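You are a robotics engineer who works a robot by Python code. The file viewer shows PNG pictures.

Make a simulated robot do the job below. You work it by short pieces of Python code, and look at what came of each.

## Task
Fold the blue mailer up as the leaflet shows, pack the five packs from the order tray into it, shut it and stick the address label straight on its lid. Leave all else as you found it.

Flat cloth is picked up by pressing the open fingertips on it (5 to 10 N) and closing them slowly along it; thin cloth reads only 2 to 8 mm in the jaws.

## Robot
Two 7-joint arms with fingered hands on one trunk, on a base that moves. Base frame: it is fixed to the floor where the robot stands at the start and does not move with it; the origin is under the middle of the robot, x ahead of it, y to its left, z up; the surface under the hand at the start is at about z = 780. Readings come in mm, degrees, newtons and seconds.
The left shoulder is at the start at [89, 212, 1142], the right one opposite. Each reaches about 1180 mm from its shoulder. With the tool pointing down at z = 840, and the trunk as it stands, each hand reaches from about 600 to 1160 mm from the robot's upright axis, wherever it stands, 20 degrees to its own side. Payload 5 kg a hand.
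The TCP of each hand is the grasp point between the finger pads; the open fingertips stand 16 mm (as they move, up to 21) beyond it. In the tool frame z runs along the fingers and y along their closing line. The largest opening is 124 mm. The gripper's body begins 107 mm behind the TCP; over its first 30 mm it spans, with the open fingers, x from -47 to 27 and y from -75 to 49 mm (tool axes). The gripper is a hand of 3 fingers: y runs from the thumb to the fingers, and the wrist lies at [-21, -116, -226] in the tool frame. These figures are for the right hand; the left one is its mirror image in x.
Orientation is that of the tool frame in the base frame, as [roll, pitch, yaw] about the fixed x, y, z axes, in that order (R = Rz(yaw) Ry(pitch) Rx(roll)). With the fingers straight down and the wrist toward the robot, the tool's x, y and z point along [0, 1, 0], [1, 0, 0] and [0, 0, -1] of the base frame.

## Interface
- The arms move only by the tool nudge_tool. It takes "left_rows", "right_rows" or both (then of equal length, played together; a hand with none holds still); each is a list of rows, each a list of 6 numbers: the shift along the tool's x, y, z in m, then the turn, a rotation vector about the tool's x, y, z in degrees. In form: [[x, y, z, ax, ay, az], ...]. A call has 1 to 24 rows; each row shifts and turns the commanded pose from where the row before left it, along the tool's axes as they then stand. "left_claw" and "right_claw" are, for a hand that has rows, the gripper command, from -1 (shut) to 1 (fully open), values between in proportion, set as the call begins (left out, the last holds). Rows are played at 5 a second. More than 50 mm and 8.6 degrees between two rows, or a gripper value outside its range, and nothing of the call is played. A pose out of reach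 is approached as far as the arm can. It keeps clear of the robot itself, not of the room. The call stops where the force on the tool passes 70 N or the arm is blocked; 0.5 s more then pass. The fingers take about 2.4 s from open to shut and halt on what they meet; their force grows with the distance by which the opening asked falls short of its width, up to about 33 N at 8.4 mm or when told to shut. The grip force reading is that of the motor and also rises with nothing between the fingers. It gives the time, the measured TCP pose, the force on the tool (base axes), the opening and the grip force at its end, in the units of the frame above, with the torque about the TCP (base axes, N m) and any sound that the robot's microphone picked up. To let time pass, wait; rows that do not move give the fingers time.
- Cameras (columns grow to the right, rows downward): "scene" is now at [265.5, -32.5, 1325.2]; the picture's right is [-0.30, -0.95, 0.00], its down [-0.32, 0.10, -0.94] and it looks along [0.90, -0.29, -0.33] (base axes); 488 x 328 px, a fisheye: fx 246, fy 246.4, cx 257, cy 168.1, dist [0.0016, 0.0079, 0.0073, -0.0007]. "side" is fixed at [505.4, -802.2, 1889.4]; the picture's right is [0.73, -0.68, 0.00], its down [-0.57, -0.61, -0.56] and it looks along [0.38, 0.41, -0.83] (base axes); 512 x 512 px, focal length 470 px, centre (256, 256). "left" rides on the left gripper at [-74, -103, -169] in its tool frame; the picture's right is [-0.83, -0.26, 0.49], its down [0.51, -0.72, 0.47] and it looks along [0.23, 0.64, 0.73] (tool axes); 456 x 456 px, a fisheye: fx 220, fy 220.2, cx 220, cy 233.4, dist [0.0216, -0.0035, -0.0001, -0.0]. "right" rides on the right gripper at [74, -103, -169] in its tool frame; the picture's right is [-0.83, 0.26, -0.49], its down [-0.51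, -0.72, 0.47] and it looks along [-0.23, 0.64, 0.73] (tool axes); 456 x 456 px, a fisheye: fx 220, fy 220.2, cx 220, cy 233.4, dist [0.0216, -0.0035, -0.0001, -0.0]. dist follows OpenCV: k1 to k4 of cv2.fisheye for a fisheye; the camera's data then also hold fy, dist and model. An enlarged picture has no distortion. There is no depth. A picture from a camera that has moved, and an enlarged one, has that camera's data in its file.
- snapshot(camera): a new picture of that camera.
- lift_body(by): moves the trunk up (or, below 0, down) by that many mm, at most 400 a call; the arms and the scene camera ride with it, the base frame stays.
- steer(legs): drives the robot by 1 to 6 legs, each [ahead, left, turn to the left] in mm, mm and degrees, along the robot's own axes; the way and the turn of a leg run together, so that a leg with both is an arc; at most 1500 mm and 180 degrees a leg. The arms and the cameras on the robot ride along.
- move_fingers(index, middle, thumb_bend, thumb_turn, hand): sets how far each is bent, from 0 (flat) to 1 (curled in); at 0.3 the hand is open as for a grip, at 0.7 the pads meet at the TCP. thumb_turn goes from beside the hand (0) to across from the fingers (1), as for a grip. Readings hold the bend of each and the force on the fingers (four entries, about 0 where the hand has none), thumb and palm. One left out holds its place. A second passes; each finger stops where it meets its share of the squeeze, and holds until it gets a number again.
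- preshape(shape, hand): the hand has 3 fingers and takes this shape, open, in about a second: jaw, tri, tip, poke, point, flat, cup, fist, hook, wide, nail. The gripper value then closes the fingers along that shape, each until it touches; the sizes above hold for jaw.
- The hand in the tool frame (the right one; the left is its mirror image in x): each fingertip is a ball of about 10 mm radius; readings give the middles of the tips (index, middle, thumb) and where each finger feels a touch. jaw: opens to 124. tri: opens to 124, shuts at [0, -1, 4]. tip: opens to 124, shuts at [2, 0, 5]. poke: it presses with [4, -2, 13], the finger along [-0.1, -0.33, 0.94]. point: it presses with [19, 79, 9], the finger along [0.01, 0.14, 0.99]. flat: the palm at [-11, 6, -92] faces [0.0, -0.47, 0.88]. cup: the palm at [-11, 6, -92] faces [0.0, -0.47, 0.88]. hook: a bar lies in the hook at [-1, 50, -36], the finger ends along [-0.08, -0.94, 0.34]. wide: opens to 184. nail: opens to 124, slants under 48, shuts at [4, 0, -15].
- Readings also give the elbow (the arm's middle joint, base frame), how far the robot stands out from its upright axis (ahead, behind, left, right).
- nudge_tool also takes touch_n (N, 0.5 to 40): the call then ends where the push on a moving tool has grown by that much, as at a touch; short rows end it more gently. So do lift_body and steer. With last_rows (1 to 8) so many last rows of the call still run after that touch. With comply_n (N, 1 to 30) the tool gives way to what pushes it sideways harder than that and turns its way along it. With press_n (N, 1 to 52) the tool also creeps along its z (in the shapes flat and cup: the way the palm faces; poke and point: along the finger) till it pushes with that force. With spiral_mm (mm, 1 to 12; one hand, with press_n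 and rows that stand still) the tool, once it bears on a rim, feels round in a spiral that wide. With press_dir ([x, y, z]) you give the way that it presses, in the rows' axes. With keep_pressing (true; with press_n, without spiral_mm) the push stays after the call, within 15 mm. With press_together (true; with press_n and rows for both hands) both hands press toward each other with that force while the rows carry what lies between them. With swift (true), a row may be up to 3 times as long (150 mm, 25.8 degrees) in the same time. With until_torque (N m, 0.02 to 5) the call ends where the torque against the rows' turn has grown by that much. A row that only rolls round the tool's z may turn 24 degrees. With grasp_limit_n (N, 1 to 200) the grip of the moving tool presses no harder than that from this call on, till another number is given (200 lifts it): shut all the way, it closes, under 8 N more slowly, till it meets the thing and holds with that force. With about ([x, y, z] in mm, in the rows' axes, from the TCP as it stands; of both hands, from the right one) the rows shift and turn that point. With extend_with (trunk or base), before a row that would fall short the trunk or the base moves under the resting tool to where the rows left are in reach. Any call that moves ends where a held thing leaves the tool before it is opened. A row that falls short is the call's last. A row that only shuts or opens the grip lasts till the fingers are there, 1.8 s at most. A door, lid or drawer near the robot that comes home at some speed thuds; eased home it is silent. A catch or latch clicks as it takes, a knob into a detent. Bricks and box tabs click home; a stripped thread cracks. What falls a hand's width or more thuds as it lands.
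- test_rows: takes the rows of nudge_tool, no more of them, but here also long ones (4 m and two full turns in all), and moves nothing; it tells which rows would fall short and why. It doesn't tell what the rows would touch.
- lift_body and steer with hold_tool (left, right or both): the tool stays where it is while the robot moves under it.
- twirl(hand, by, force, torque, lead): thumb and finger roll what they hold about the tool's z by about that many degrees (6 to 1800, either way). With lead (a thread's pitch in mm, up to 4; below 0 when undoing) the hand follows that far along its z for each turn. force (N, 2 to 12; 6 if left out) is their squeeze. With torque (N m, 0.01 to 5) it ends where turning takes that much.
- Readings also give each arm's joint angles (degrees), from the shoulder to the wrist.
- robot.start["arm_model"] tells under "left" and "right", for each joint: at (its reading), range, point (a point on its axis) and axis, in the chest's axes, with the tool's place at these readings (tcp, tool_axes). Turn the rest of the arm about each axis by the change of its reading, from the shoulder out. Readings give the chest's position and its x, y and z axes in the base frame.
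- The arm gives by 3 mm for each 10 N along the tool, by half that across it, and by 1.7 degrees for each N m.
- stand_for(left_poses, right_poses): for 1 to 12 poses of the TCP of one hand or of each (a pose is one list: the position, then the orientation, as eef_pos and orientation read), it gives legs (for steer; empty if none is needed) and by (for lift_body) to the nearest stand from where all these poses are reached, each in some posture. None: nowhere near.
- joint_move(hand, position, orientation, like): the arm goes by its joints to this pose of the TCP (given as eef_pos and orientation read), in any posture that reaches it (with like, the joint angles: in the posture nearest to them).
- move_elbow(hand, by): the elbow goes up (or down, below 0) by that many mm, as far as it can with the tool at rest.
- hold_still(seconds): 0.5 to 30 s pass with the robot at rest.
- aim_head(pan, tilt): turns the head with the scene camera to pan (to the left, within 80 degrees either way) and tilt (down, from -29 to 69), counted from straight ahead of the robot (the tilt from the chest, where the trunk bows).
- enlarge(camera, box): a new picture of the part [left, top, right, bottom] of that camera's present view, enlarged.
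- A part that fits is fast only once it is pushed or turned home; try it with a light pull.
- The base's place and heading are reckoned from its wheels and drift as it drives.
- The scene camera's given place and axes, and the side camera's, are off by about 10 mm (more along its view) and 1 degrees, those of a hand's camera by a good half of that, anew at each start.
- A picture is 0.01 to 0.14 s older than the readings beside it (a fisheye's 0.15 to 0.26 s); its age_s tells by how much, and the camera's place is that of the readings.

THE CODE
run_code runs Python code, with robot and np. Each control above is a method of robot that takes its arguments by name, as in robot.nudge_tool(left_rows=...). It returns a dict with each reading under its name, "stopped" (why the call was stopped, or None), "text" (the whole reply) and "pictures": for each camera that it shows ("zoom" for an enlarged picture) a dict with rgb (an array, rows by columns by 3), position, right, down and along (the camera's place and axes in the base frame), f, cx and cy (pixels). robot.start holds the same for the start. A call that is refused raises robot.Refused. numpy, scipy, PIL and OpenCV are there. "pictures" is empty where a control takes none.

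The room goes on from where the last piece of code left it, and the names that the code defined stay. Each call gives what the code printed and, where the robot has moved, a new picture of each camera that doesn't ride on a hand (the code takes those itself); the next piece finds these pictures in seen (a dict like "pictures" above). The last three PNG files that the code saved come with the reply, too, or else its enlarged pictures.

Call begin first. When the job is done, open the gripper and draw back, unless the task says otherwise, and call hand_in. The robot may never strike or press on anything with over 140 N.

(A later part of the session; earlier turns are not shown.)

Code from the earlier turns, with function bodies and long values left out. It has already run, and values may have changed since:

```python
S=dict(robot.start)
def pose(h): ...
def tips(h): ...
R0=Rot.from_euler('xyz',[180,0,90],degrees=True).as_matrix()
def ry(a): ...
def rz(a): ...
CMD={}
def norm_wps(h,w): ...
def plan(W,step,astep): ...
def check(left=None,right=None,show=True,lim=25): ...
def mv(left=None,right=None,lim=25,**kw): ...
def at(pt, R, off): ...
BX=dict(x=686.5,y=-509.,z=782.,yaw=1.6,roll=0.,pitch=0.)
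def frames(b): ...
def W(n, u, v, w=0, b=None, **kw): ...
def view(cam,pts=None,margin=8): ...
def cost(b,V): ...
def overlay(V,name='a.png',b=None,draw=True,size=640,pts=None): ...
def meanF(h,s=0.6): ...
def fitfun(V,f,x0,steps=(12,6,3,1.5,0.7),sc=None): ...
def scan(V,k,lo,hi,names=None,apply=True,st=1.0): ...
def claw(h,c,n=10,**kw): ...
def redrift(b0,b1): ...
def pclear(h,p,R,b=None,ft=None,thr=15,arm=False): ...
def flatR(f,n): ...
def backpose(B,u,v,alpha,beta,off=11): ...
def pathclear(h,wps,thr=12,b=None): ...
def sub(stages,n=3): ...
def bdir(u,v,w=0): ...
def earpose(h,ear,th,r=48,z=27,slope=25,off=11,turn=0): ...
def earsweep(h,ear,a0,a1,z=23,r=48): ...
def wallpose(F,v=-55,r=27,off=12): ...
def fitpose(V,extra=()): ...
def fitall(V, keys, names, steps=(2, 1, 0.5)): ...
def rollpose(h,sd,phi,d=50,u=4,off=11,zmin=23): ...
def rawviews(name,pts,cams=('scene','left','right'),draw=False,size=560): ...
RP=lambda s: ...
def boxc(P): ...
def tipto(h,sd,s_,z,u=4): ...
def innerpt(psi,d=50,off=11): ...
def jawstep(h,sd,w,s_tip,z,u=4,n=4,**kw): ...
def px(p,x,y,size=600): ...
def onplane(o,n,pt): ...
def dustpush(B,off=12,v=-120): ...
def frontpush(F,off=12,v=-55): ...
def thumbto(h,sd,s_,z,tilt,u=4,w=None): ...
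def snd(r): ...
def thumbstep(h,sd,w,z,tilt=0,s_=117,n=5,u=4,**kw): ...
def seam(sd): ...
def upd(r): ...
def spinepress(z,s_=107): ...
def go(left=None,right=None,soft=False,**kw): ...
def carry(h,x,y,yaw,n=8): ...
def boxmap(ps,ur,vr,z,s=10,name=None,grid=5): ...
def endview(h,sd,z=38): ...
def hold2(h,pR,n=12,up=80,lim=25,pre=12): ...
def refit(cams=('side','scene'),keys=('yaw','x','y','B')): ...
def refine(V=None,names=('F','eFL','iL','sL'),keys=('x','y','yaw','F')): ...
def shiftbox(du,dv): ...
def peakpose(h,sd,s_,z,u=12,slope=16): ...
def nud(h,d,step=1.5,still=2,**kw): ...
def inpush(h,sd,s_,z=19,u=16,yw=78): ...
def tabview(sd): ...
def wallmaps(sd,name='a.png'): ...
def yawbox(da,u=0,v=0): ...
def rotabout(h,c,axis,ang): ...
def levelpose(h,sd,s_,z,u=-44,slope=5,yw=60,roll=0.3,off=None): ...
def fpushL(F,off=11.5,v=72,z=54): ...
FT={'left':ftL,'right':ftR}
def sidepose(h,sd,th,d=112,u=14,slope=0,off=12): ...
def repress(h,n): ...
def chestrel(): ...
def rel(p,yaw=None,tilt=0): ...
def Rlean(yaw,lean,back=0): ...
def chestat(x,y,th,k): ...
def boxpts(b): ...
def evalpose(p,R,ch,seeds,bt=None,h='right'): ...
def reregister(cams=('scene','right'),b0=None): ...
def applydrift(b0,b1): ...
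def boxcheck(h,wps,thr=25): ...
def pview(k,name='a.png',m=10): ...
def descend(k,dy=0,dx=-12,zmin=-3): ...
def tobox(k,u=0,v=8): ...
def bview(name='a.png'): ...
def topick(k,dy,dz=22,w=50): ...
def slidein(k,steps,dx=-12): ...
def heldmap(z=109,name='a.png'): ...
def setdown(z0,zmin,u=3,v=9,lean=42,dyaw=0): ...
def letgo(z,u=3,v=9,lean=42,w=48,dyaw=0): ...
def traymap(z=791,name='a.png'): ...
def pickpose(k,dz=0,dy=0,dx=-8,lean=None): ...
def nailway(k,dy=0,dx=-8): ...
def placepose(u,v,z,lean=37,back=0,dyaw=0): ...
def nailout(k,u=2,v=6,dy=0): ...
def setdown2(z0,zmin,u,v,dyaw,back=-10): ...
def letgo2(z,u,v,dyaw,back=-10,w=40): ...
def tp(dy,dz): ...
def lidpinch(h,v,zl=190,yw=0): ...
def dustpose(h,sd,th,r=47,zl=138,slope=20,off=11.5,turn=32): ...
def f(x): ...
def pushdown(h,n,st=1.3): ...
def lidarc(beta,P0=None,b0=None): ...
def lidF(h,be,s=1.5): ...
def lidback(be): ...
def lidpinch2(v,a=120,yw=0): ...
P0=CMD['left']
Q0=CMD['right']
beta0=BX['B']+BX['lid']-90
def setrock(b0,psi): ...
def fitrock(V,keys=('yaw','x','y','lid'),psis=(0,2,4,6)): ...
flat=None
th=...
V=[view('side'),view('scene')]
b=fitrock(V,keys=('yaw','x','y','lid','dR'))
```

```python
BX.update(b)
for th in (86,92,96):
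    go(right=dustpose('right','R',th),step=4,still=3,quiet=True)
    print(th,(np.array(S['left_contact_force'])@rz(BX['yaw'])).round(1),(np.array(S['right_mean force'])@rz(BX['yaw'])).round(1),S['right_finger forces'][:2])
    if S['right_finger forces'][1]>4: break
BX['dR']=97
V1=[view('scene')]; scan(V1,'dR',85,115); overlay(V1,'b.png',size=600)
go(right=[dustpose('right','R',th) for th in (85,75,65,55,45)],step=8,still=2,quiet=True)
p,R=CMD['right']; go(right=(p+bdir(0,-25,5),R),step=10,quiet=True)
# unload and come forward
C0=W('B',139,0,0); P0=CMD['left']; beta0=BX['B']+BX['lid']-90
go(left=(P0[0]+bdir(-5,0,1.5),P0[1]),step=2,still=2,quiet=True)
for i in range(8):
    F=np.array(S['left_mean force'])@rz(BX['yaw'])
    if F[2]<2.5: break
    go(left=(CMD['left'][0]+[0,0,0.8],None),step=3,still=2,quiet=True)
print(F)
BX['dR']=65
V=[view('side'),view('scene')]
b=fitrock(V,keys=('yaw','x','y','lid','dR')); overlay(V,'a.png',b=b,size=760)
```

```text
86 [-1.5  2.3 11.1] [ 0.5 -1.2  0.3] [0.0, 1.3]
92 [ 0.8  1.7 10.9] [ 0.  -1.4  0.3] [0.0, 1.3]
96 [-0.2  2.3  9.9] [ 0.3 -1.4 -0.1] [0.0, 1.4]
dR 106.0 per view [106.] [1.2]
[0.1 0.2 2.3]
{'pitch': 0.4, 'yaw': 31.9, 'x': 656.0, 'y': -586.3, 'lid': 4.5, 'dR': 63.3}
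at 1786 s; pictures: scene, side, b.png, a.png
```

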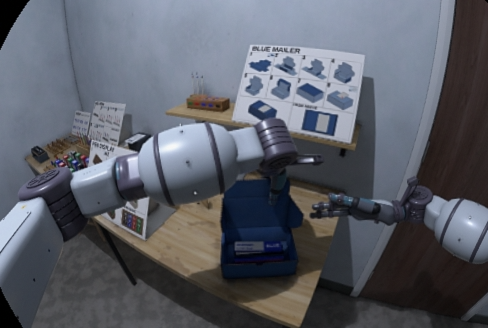

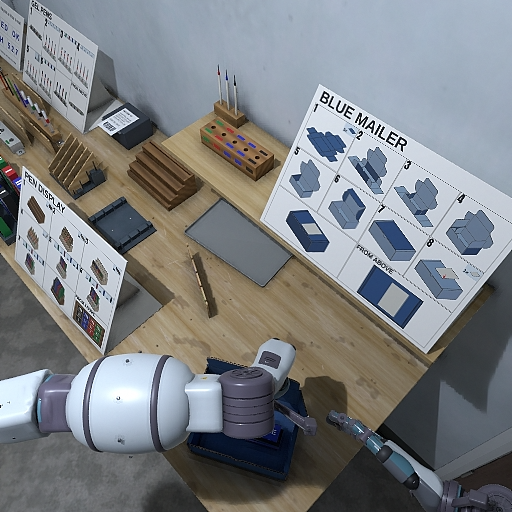

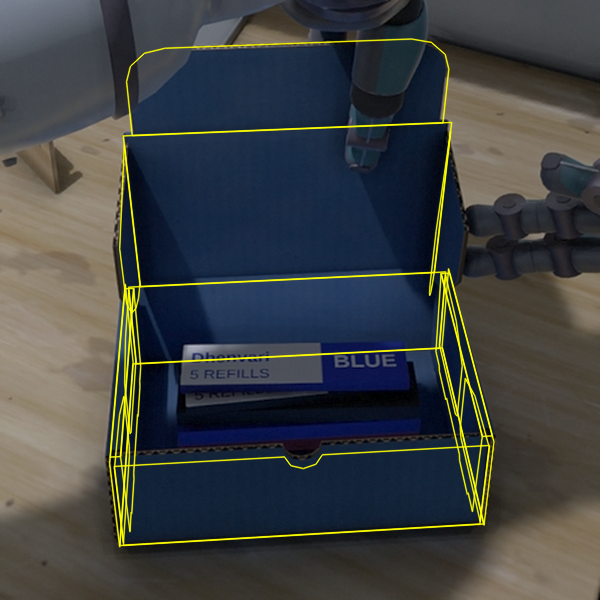

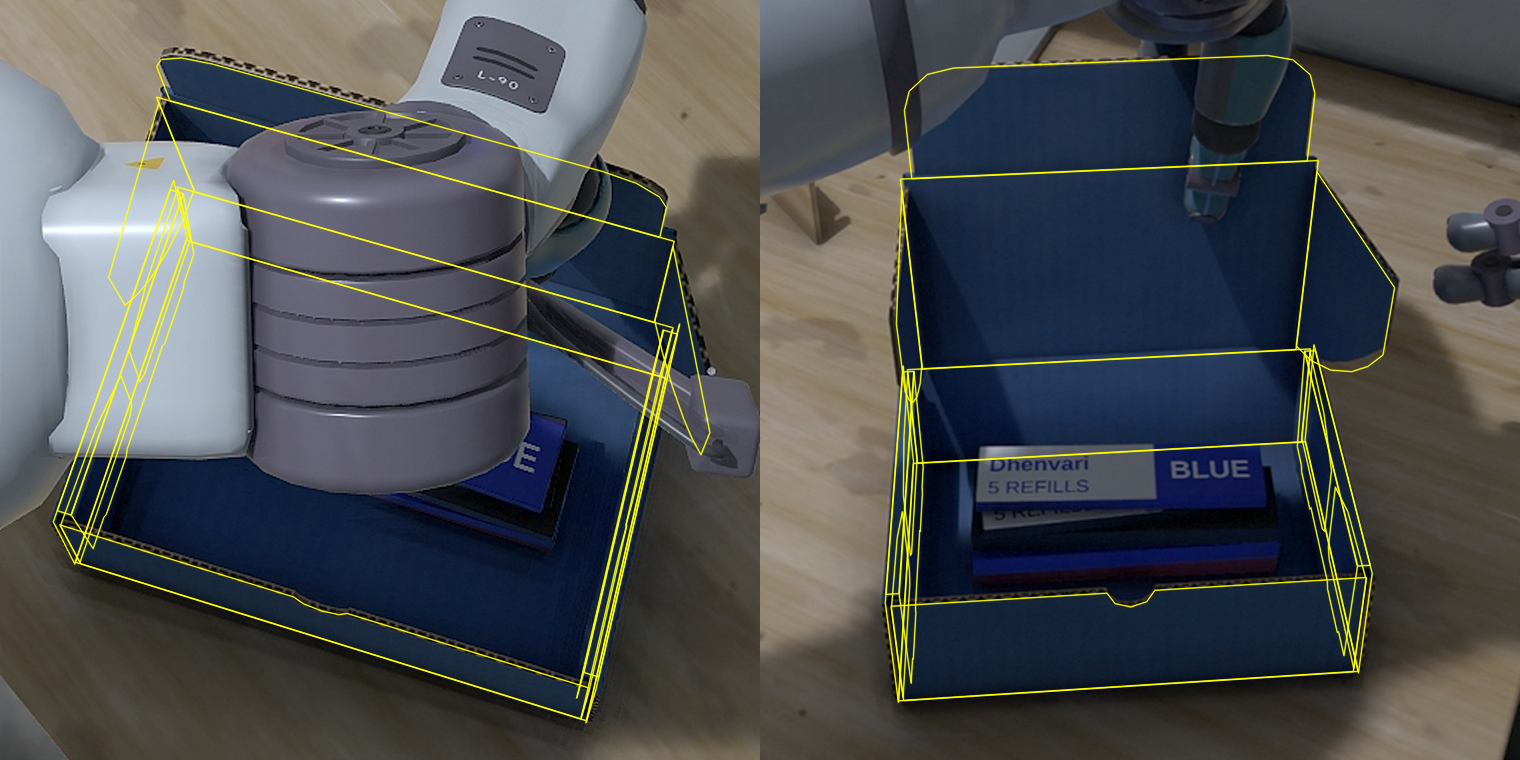

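```python
claw('left',-1+2*36/124,n=8)
p,R=CMD['left']; go(left=(p-R[:,2]*55+bdir(-8,30,0),R),step=10,quiet=True)
BX.update(pitch=0,z=782.,lid=9)
V=refit(keys=('yaw','x','y','lid','dR')); overlay(V,'a.png',size=700)
def tuckpinch(be,th,lag=0,t=45,v=-10):
    pt=W('T',272.7+t,v,-1.3,lid=be+90-BX['B'],T=th)
    return at(pt,rz(BX['yaw'])@ry(-(be+th-lag))@R0,[0,0,4])
be0=BX['B']+BX['lid']-90
path=[(be0,0,0)]+[(5,th,min(12,th*0.3)) for th in range(10,101,10)]
wps=[tuckpinch(*a) for a in path]
print(check(left=wps))
for a,(p,R) in list(zip(path,wps))[-3:]:
    c=pclear('left',p,R,b=dict(BX,lid=a[0],T=a[1]),ft=[[-8,10,5],[16,10,5],[0,-11,4]],thr=45); print(a,{k:v for k,v in c.items() if k[0]!='T'},boxc(p+R@[21,-116,-226]).round(0))
```

```text
left claw -0.4193548387096774 w 33.7 grip 0.0 [[-7.3, 27.0, 4.6], [15.6, 27.8, 4.9], [-0.3, -28.9, 4.2]] [0.0, 0.1, 0.0, 0.0, 0.0, 0.0] None
{'yaw': 31.8, 'x': 656.8, 'y': -586.7, 'lid': 7.1, 'dR': 61.7}
check: every row is in reach {('left', 'table'): (23, 'wrist')} {'left': (array([  87.,   24., -107.,  100.,  -72., -102.,  108.]), 0, array([ 221., -371., 1028.]))}
False
(5, 80, 12) {'lid:index': 31, 'lid:thumb': 35, 'lid:middle': 31} [-243.   11.  165.]
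(5, 90, 12) {'lid:index': 31, 'lid:thumb': 34, 'lid:middle': 31} [-232.   11.  114.]
(5, 100, 12) {'lid:index': 31, 'lid:thumb': 32, 'lid:middle': 31} [-212.   11.   66.]
at 1791 s; pictures: scene, side, a.png
```

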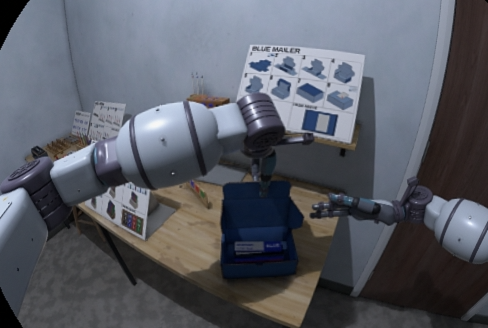

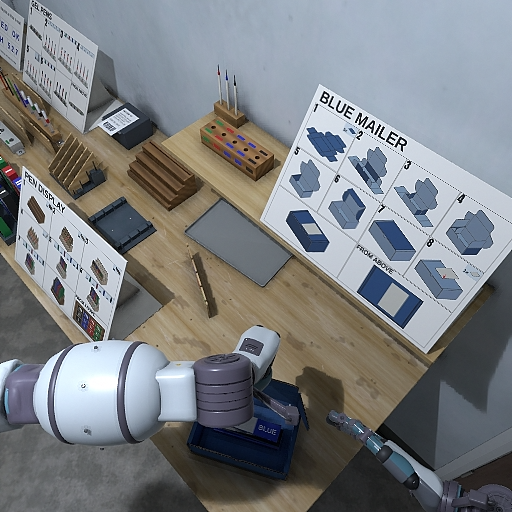

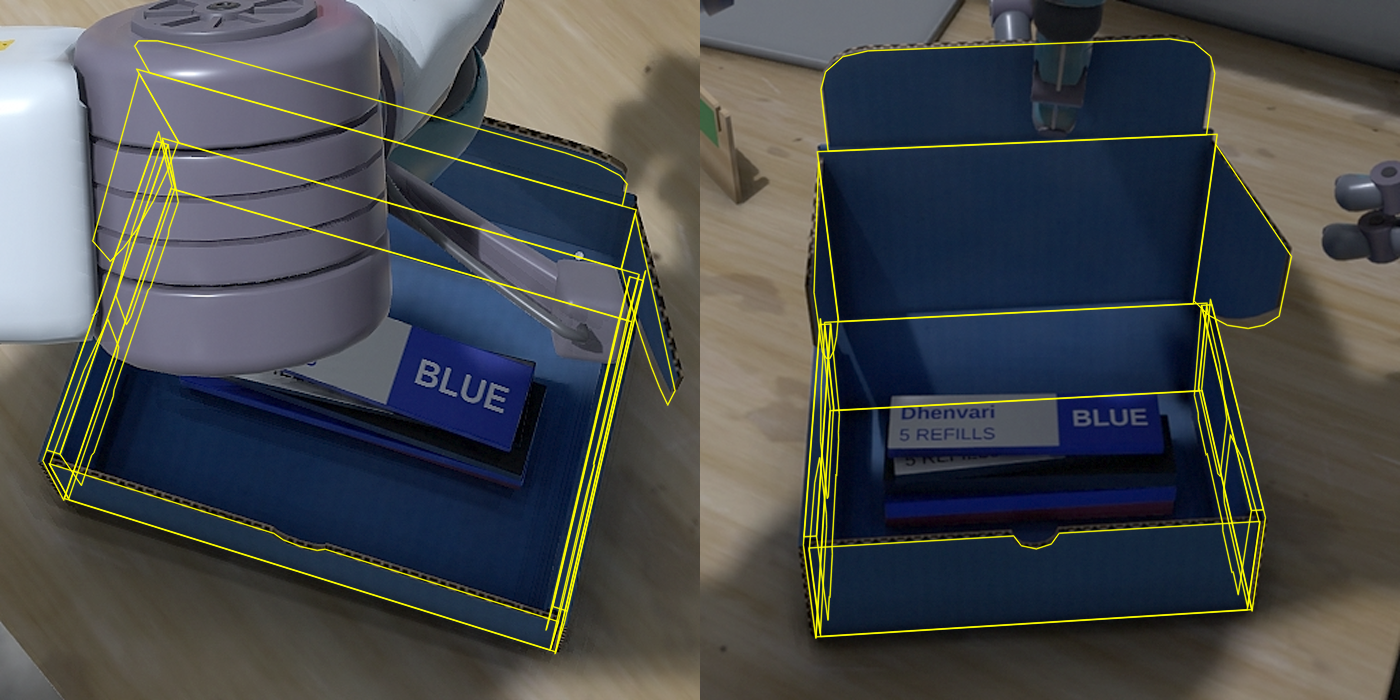

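```python
pr=CMD['right']; go(right=(pr[0]+bdir(-20,-40,10),pr[1]),step=15,quiet=True)
be0=BX['B']+BX['lid']-90
go(left=tuckpinch(be0,0),step=6,quiet=True)
claw('left',-1,n=9,grasp_limit_n=18)
print(meanF('left')@rz(BX['yaw']))
def tp(th,dz=-0.8): 
    p,R=tuckpinch(be0,th,min(12,th*0.4)); return (p+[0,0,dz],R)
for th in (10,20,30,40,50):
    go(left=[tp(th-5),tp(th)],step=5,astep=3,still=2,quiet=True)
    F=np.array(S['left_mean force'])@rz(BX['yaw']); print(th,F.round(1),(np.array(S['left_torque'])@rz(BX['yaw'])).round(2),S['left_width'],S['left_grip_force'])
    if np.linalg.norm(F)>12: break
BX['T']=th
V=[view('side'),view('scene'),view('right')]
b=fitrock(V,keys=('yaw','x','y','lid','T')); overlay(V,'a.png',b=b,size=590)
```

```text
left claw -1 w 0.2 grip 18.1 [[-10.9, 6.6, 6.4], [14.4, 7.9, 4.6], [-1.0, -10.1, 2.4]] [14.1, 4.8, 0.0, 0.0, 18.9, 0.0] None
[ 0.7 -1.9  1.3]
10 [-0.7 -1.5  4.7] [-0.  0.  0.] 0.2 17.8
>> ['heard: click, click']
20 [-0.8  0.6  7. ] [-0.   0.   0.1] 0.2 17.9
30 [-1.9  2.2 10.6] [-0.  -0.   0.1] 0.2 18.1
40 [-2.5  0.3 12. ] [ 0.   0.  -0.1] 0.2 17.8
{'pitch': 0.9, 'yaw': 29.1, 'x': 654.1, 'y': -586.3, 'lid': 14.5, 'T': 16.3}
at 1802 s; pictures: scene, side, a.png
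```

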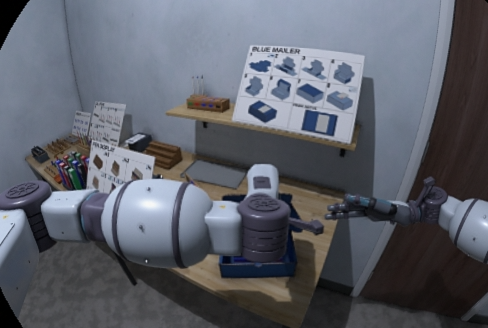

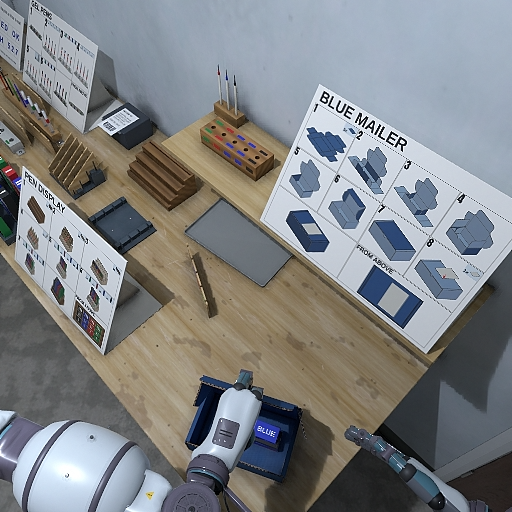

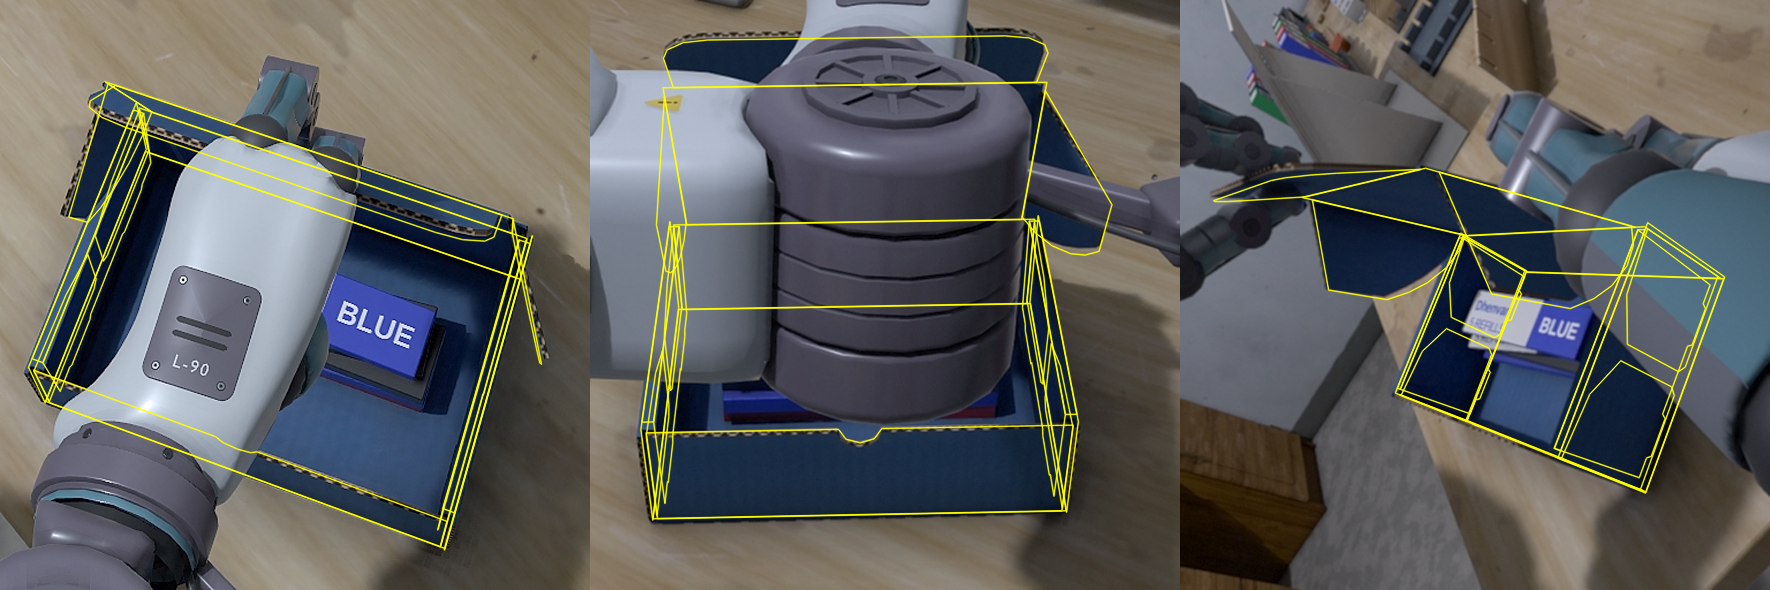

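```python
BX.update(b)
pts=[W('base',u,v,z) for u in(-70,70) for v in(-110,-85) for z in(0,75)]
Z=rawviews('a.png',pts,cams=('scene','left','side'),size=590)
pts=[W('base',u,v,z) for u in(-70,70) for v in(110,85) for z in(0,75)]
Z=rawviews('b.png',pts,cams=('right','left','side'),size=590)
print(boxc(tips('left')).round(1),S['left_fingertips'],S['left_finger forces'])
```

```text
[[ 23.9 -16.4 242.4]
 [ 24.4   4.5 245.2]
 [  8.6 -12.8 234.9]] [[-6.0, 7.2, 6.1], [14.9, 10.0, 4.6], [-1.7, -9.5, 3.3]] [14.4, 6.8, 0.0, 0.1, 18.6, 0.0]
at 1802 s; pictures: a.png, b.png
```

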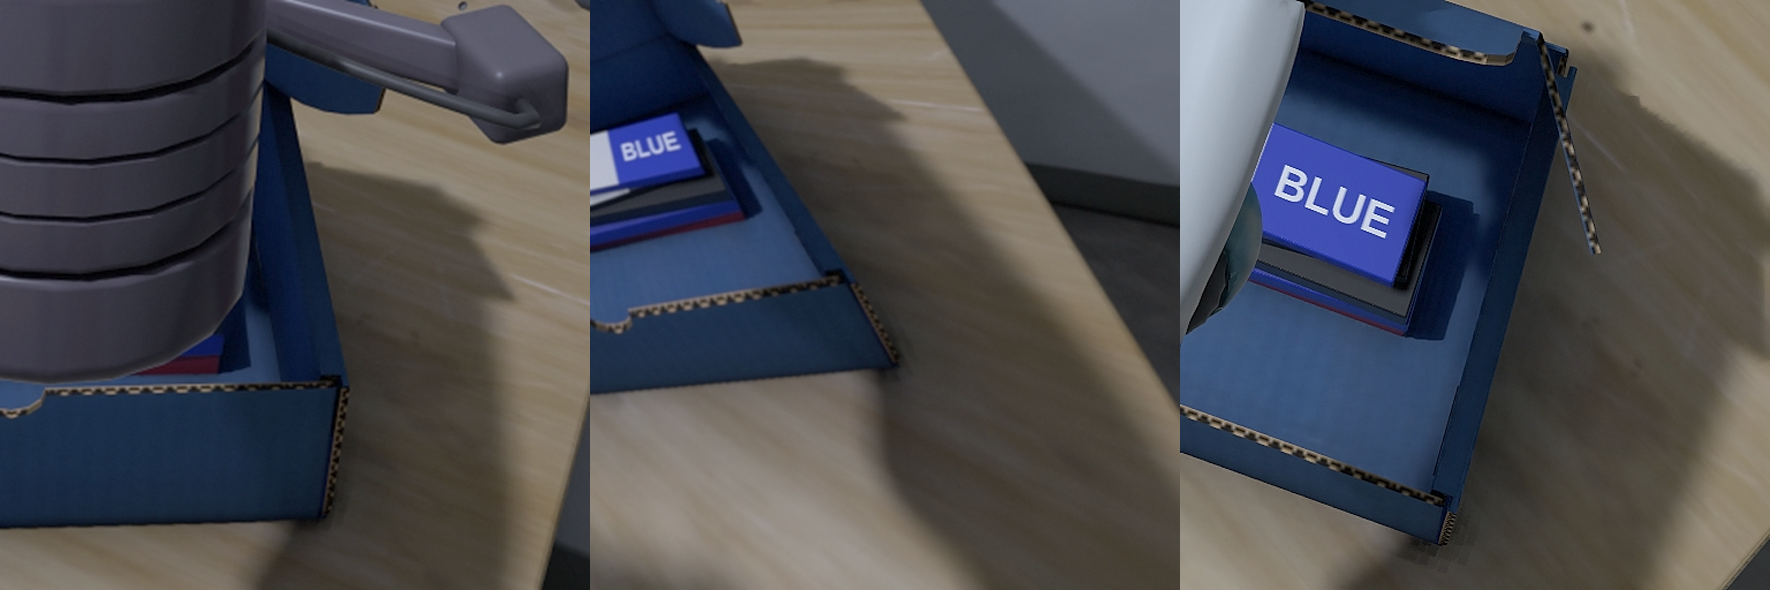

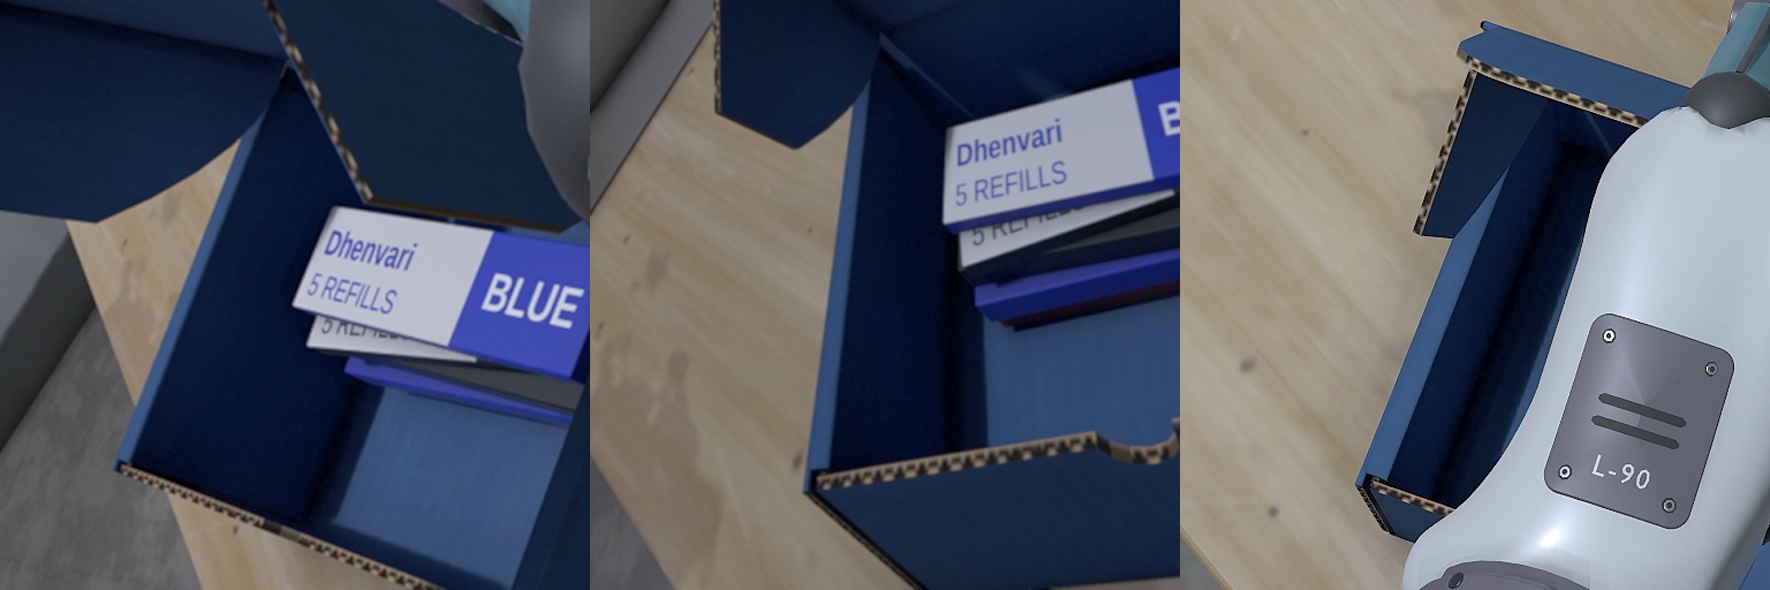

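```python
claw('left',-1,n=3,grasp_limit_n=200)
p,R=CMD['left']; pt=p+R@[0,0,4]
for d in (6,12,18):
    Rn=rz(BX['yaw'])@ry(-d)@rz(-BX['yaw'])@R
    go(left=at(pt+bdir(d/6,0,d/12),Rn,[0,0,4]),step=3,astep=2,still=3,quiet=True)
    F=np.array(S['left_mean force'])@rz(BX['yaw']); print(d,F.round(1),(np.array(S['left_torque'])@rz(BX['yaw'])).round(2),S['left_width'],S['left_grip_force'])
BX.update(lid=9,T=35)
V=[view('side'),view('scene'),view('right')]
b=fitrock(V,keys=('yaw','x','y','B','lid','T'),psis=(0,2)); overlay(V,'a.png',b=b,size=590)
```

```text
left claw -1 w 0.2 grip 33.0 [[-7.8, 7.8, 6.4], [14.8, 8.8, 4.2], [0.0, -8.2, 2.3]] [24.3, 11.9, 0.0, 0.0, 33.5, 0.0] None
6 [-3.   2.9 10.3] [ 0.   0.1 -0.1] 0.2 33.4
12 [-3.1  1.9  7.5] [0.  0.1 0. ] 0.2 33.1
18 [-0.7  0.1  2.1] [-0.   0.1  0. ] 0.2 33.0
{'pitch': 2.0, 'yaw': 29.4, 'x': 664.8, 'y': -579.8, 'B': 93.6, 'lid': 11.7, 'T': 28.4}
at 1807 s; pictures: scene, side, a.png
```

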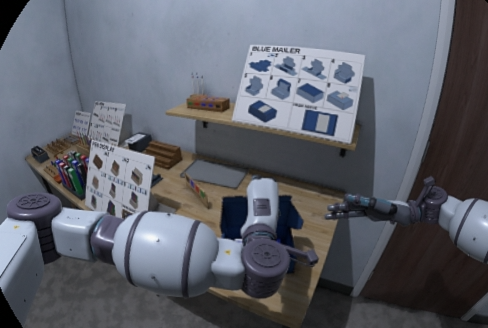

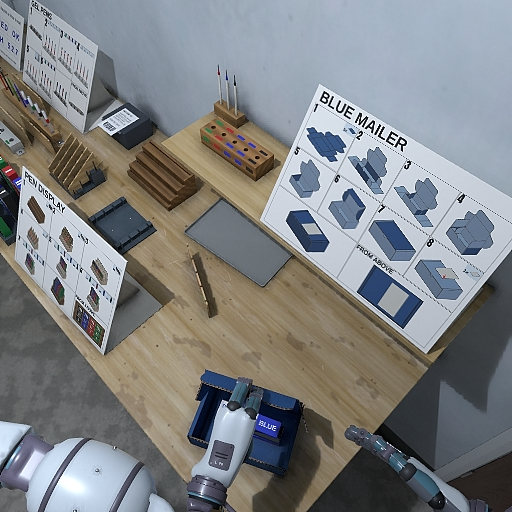

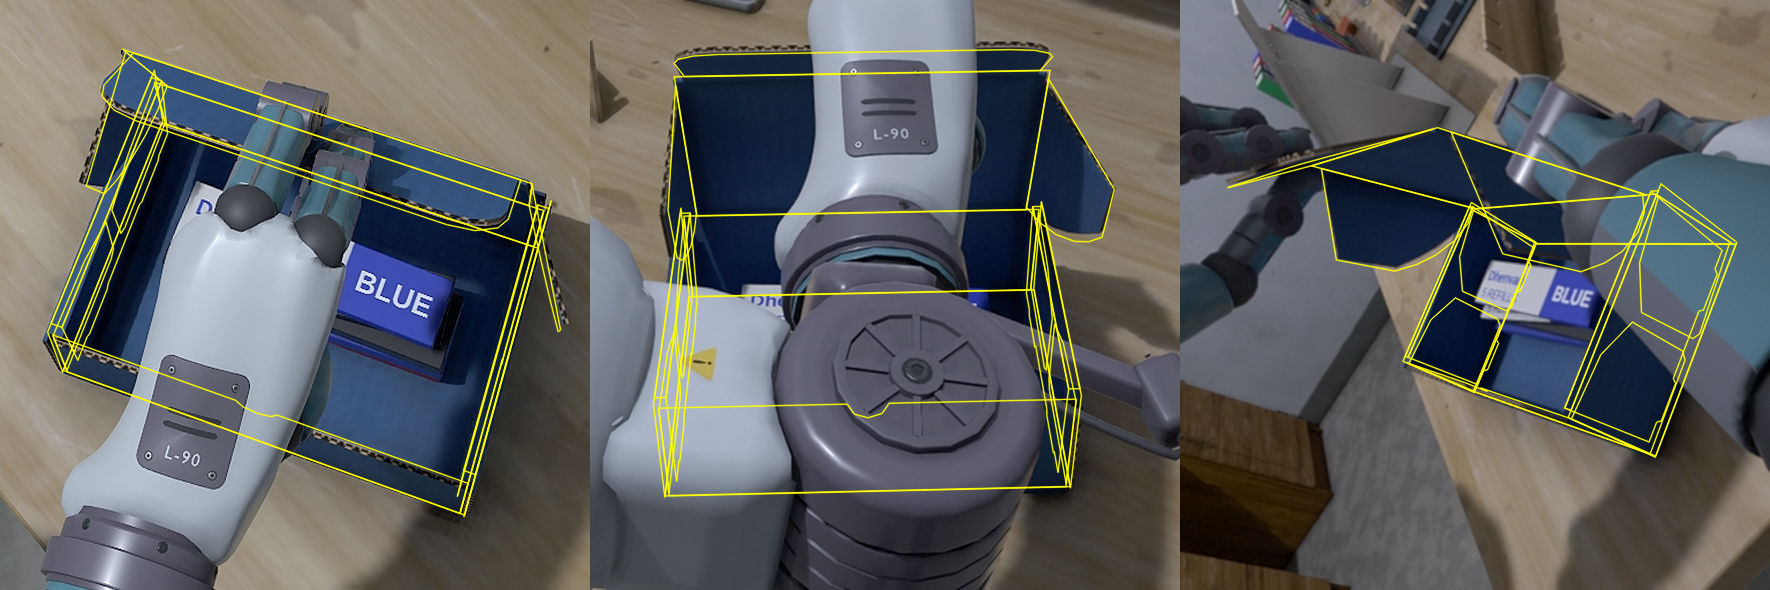

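```python
BX.update(b); BX.update(pitch=0,z=782.,B=90,lid=14); p=np.array([BX['x'],BX['y'],0])+bdir(-3,0,0); BX['x'],BX['y']=p[0],p[1]
V=refit(keys=('yaw','x','y','B','lid','T')); overlay(V,'b.png',size=700)
def spinepose(h,sd,u=-42,slope=40,turn=25,z=84):
    s=1 if sd=='L' else -1
    f=bdir(0,-s,0)*np.cos(np.radians(slope))+np.array([0,0,-1])*np.sin(np.radians(slope))
    return at(W('base',u,s*104,z),rz(s*turn)@flatR(f,[0,0,-1]),FT[h][1])
p,R=spinepose('right','R')
print(boxc(p+FT['right']@R.T).round(0),pclear('right',p,R,ft=FT['right'],thr=25))
wr=[(p+bdir(-20,-70,60),R),(p+bdir(0,-5,25),R),(p,R)]
print(check(right=wr))
for a,b_ in plan({'right':norm_wps('right',wr)},15,5)['right']:
    c=pclear('right',a,b_,ft=FT['right'],thr=20)
    if c: print(boxc(a+b_@FT['right'][1]).round(0),c)
```

```text
{'yaw': 29.7, 'x': 665.7, 'y': -580.1, 'B': 91.3, 'lid': 12.4, 'T': 27.5}
[[ -74. -100.   93.]
 [ -42. -104.   84.]
 [-124. -124.  131.]] {'F:index': 13, 'F:middle': 20, 'eFR:index': 15, 'eFR:middle': 8, 'sR:index': 12, 'sR:middle': 2, 'pR:index': 12, 'pR:middle': 2, 'iR:index': 12, 'iR:middle': 2}
check: every row is in reach {} {'right': (array([104.,  64., -93., 112.,  87., -55., -17.]), 0, array([  595., -1311.,  1202.]))}
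True
[ -42. -107.   96.] {'sR:middle': 14, 'pR:middle': 14, 'iR:middle': 15}
[ -42. -104.   84.] {'F:index': 13, 'eFR:index': 15, 'eFR:middle': 8, 'sR:index': 12, 'sR:middle': 2, 'pR:index': 12, 'pR:middle': 2, 'iR:index': 12, 'iR:middle': 2}
at 1807 s; pictures: scene, side, b.png
```

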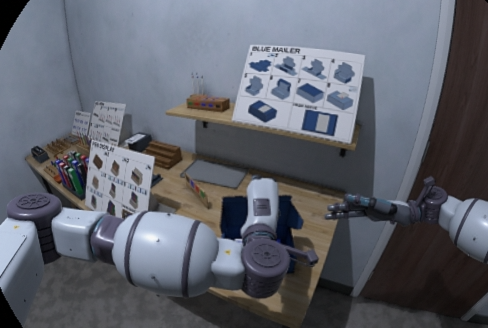

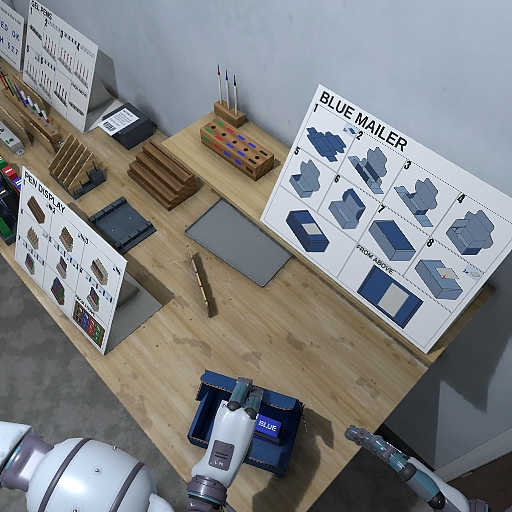

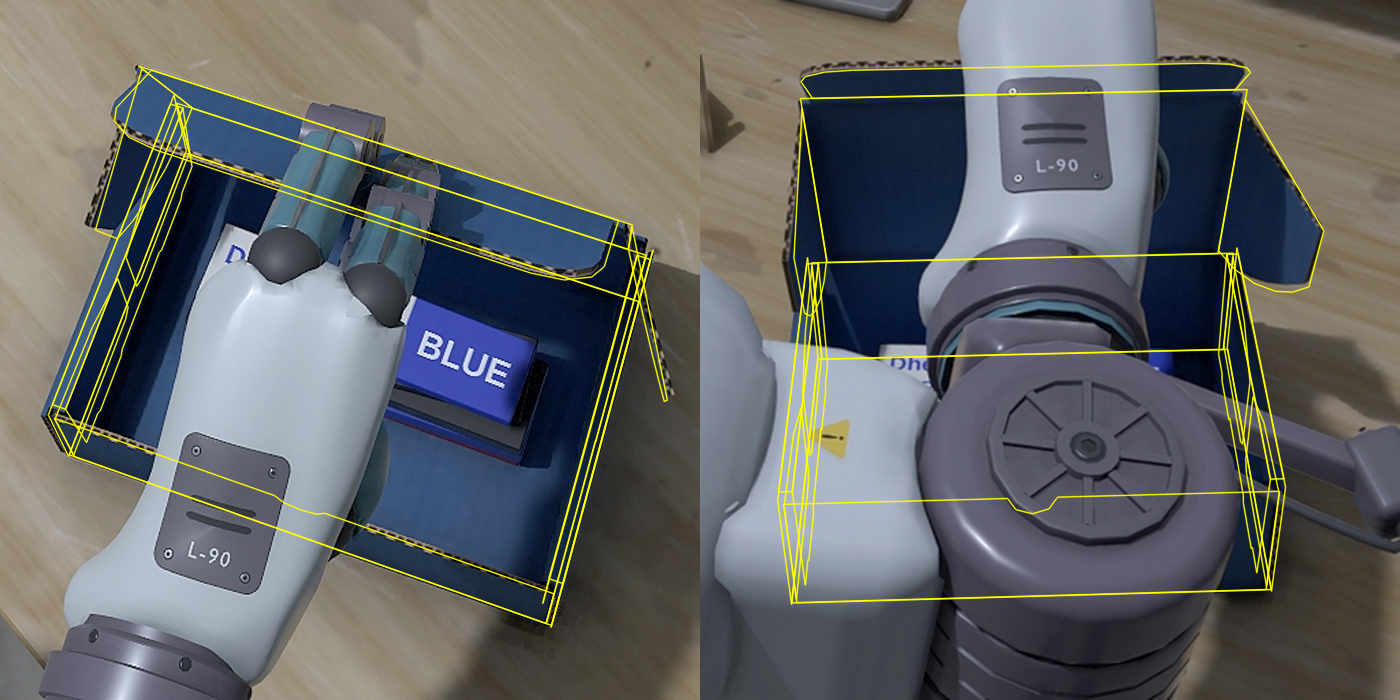

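```python
p,R=spinepose('right','R',u=-35,turn=8)
wr=[(p+bdir(-20,-70,60),R),(p+bdir(0,-3,25),R),(p+[0,0,8],R)]
mv(right=wr,step=15,quiet=True)
r=go(right=(p+[0,0,-8],R),step=2,touch_n=3,quiet=True,soft=True); print(r['stopped'],boxc(tips('right')).round(0))
pushdown('right',7.5,st=1.5)
print(S['right_finger forces'],S['right_touch'],boxc(tips('right')).round(0), np.array(S['left_contact_force'])@rz(BX['yaw']))
V=refit(keys=('yaw','x','y','lid','T')); overlay(V,'a.png',size=700,draw=False)
pt=pose('left')[0]+pose('left')[1]@[0,0,4]
Rn,tn=frames(BX)['T']; print('pinch in tuck frame',((pt-tn)@Rn).round(1))
```

```text
stopped in row 7 (right hand): the force on the tool changed by as much as was asked; the commanded pose now lies on the row's line, as far along as the tool got [[ -67. -110.   88.]
 [ -35. -103.   81.]
 [-108. -148.  125.]]
right push [-0.9 -1.8  9. ] [-106.4 -149.6  121.9]
[0.0, 9.3, 0.0, 0.0, 0.1, 0.0] [None, [-14.8, 132.8, -16.5], None] [[ -66. -110.   86.]
 [ -31. -104.   79.]
 [-106. -150.  122.]] [1.3 0.6 0.3]
{'yaw': 28.9, 'x': 666.2, 'y': -579.1, 'lid': 13.0, 'T': 27.8}
pinch in tuck frame [316.5 -11.7  -2.9]
at 1820 s; pictures: scene, side, a.png
```

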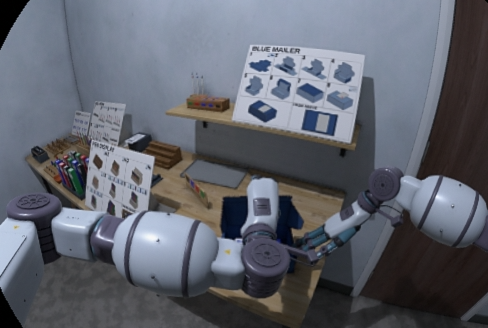

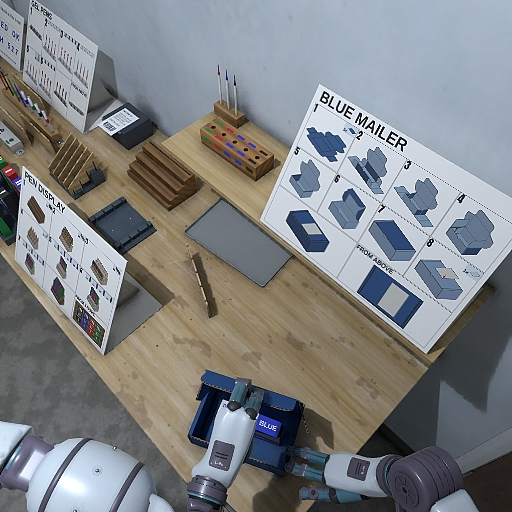

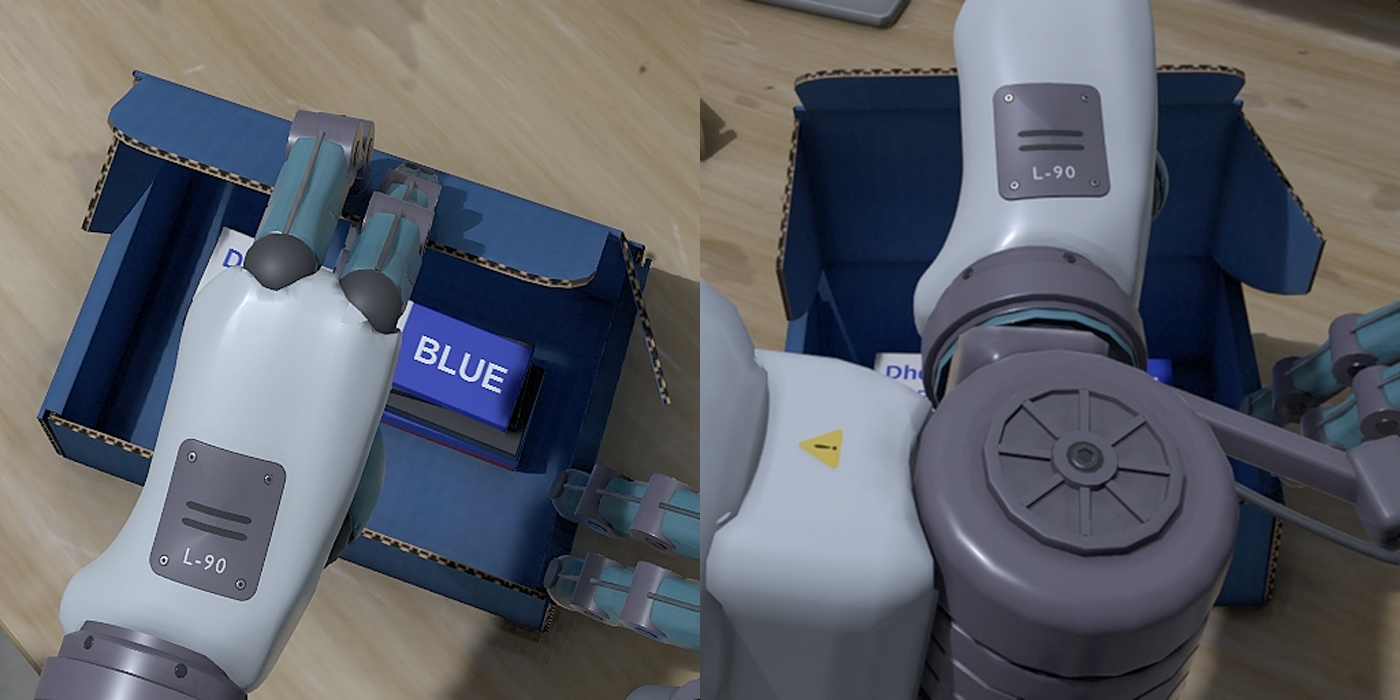

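```python
Rn,tn=frames(BX)['T']; ptc=CMD['left'][0]+CMD['left'][1]@[0,0,4]; loc=(ptc-tn)@Rn; Rh0=CMD['left'][1].copy(); be1=BX['B']+BX['lid']-90; th1=BX['T']
rot0=53.7; BT=dict(BX); dz=0
def tp2(be,th,rot):
    pt=W('T',*loc,b=BT,lid=be+90-BT['B'],T=th)+[0,0,dz]
    return at(pt,rz(BT['yaw'])@ry(-(rot-rot0))@rz(-BT['yaw'])@Rh0,[0,0,4])
steps=[(11,34,55),(8,41,57),(5,48,60),(2,55,63),(0,62,66),(-2,70,69),(-4,78,73),(-6,86,77),(-7,93,80),(-8,100,84)]
print(check(left=[tp2(*s) for s in steps]))
for s in steps[:6]:
    go(left=tp2(*s),step=3,astep=2,still=3,quiet=True)
    F=np.array(S['left_mean force'])@rz(BX['yaw']); print(s,dz,F.round(1),(np.array(S['left_torque'])@rz(BX['yaw'])).round(2),(np.array(S['right_contact_force'])@rz(BX['yaw'])).round(1))
    if F[2]>7: dz+=1
    if F[2]<0.5: dz-=1
    if np.linalg.norm(F)>12: break
BX.update(lid=s[0]+90-BX['B'],T=s[1])
V=[view('side'),view('scene'),view('right')]
b=fitrock(V[:2],keys=('yaw','x','y','B','lid','T'),psis=(0,)); overlay(V,'a.png',b=b,size=590)
```

```text
check: every row is in reach {('left', 'table'): (70, 'wrist'), ('both', 'hands'): (30, 'cam', 'thumb')} {'left': (array([  93.,   25., -108.,  102.,  -58.,  -98.,  111.]), 0, array([ 236., -359., 1067.]))}
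True
(11, 34, 55) 0 [-1.6 -1.5  2.1] [-0.1  0.2 -0. ] [ 0.6 -0.8  9.1]
(8, 41, 57) 0 [-2.2 -3.1  3.8] [-0.   0.1  0. ] [-1.  -0.1  7.8]
(5, 48, 60) 0 [-2.2 -2.5  4. ] [-0.   0.2  0. ] [0.2 0.1 8. ]
(2, 55, 63) 0 [-2.8 -2.1  5.8] [-0.   0.1  0. ] [0.5 0.9 8.4]
(0, 62, 66) 0 [-2.6 -1.3  7.4] [-0. -0.  0.] [-0.1 -0.2  7.7]
(-2, 70, 69) 1 [-3.  -1.2  6.6] [-0. -0. -0.] [ 0.6 -1.1  8.5]
{'pitch': 0.0, 'yaw': 29.3, 'x': 666.0, 'y': -579.4, 'B': 92.0, 'lid': -2.7, 'T': 59.4}
at 1827 s; pictures: scene, side, a.png
```

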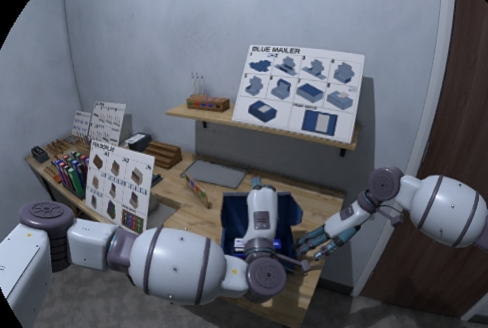

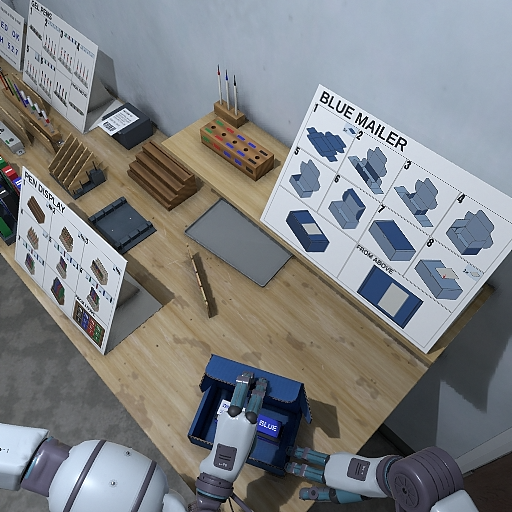

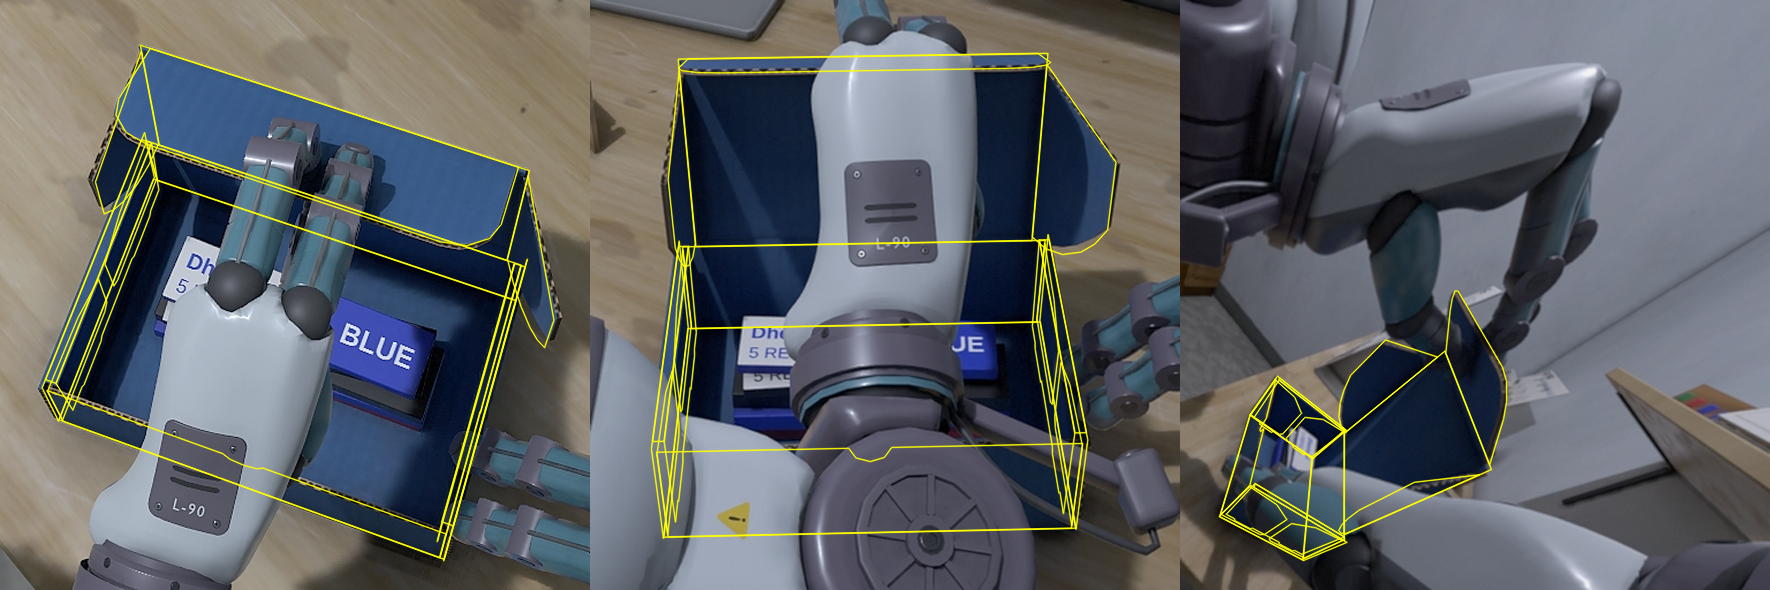

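```python
BX.update(b)
Rn,tn=frames(BX)['T']; pm=pose('left'); ptm=pm[0]+pm[1]@[0,0,4]; loc=(ptm-tn)@Rn; print(loc.round(1))
res=(CMD['left'][0]+CMD['left'][1]@[0,0,4])-ptm; print(res.round(1))
Rh0=CMD['left'][1].copy(); rot0=69; BT=dict(BX); dz=0
def tp2(be,th,rot):
    pt=W('T',*loc,b=BT,lid=be+90-BT['B'],T=th)+res+[0,0,dz]
    return at(pt,rz(BT['yaw'])@ry(-(rot-rot0))@rz(-BT['yaw'])@Rh0,[0,0,4])
steps=[(-4,67,74),(-7,75,78),(-10,83,82),(-12,90,85),(-14,96,87)]
print(check(left=[tp2(*s) for s in steps]))
for s in steps[:4]:
    go(left=tp2(*s),step=3,astep=2,still=3,quiet=True)
    F=np.array(S['left_mean force'])@rz(BX['yaw']); print(s,dz,F.round(1),(np.array(S['left_torque'])@rz(BX['yaw'])).round(2),(np.array(S['right_contact_force'])@rz(BX['yaw'])).round(1))
    if np.linalg.norm(F)>12: break
BX.update(lid=s[0]+90-BX['B'],T=s[1])
V=[view('side'),view('scene'),view('right')]
b=fitrock(V,keys=('yaw','x','y','B','lid','T'),psis=(0,)); overlay(V,'a.png',b=b,size=590)
```

```text
[316.1 -11.2  -2.2]
[ 2.3  1.3 -3.1]
check: every row is in reach {('left', 'table'): (56, 'wrist'), ('both', 'hands'): (23, 'cam', 'thumb')} {'left': (array([  94.,   23., -109.,   98.,  -59.,  -99.,  114.]), 0, array([ 247., -365., 1073.]))}
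False
(-4, 67, 74) 0 [-2.2 -0.8  5.8] [-0.1  0.  -0.1] [-0.7 -0.1  7.9]
(-7, 75, 78) 0 [-1.6 -3.4  5.2] [-0.  0. -0.] [0.  0.  8.7]
(-10, 83, 82) 0 [-1.8 -2.   5. ] [-0.1  0.  -0. ] [0.5 0.2 7.6]
(-12, 90, 85) 0 [-1.  -1.8  4.4] [-0.1  0.  -0. ] [-0.1 -1.   8.6]
{'pitch': 0.0, 'yaw': 29.1, 'x': 666.0, 'y': -578.8, 'B': 91.6, 'lid': -13.4, 'T': 92.9}
at 1832 s; pictures: scene, side, a.png
```

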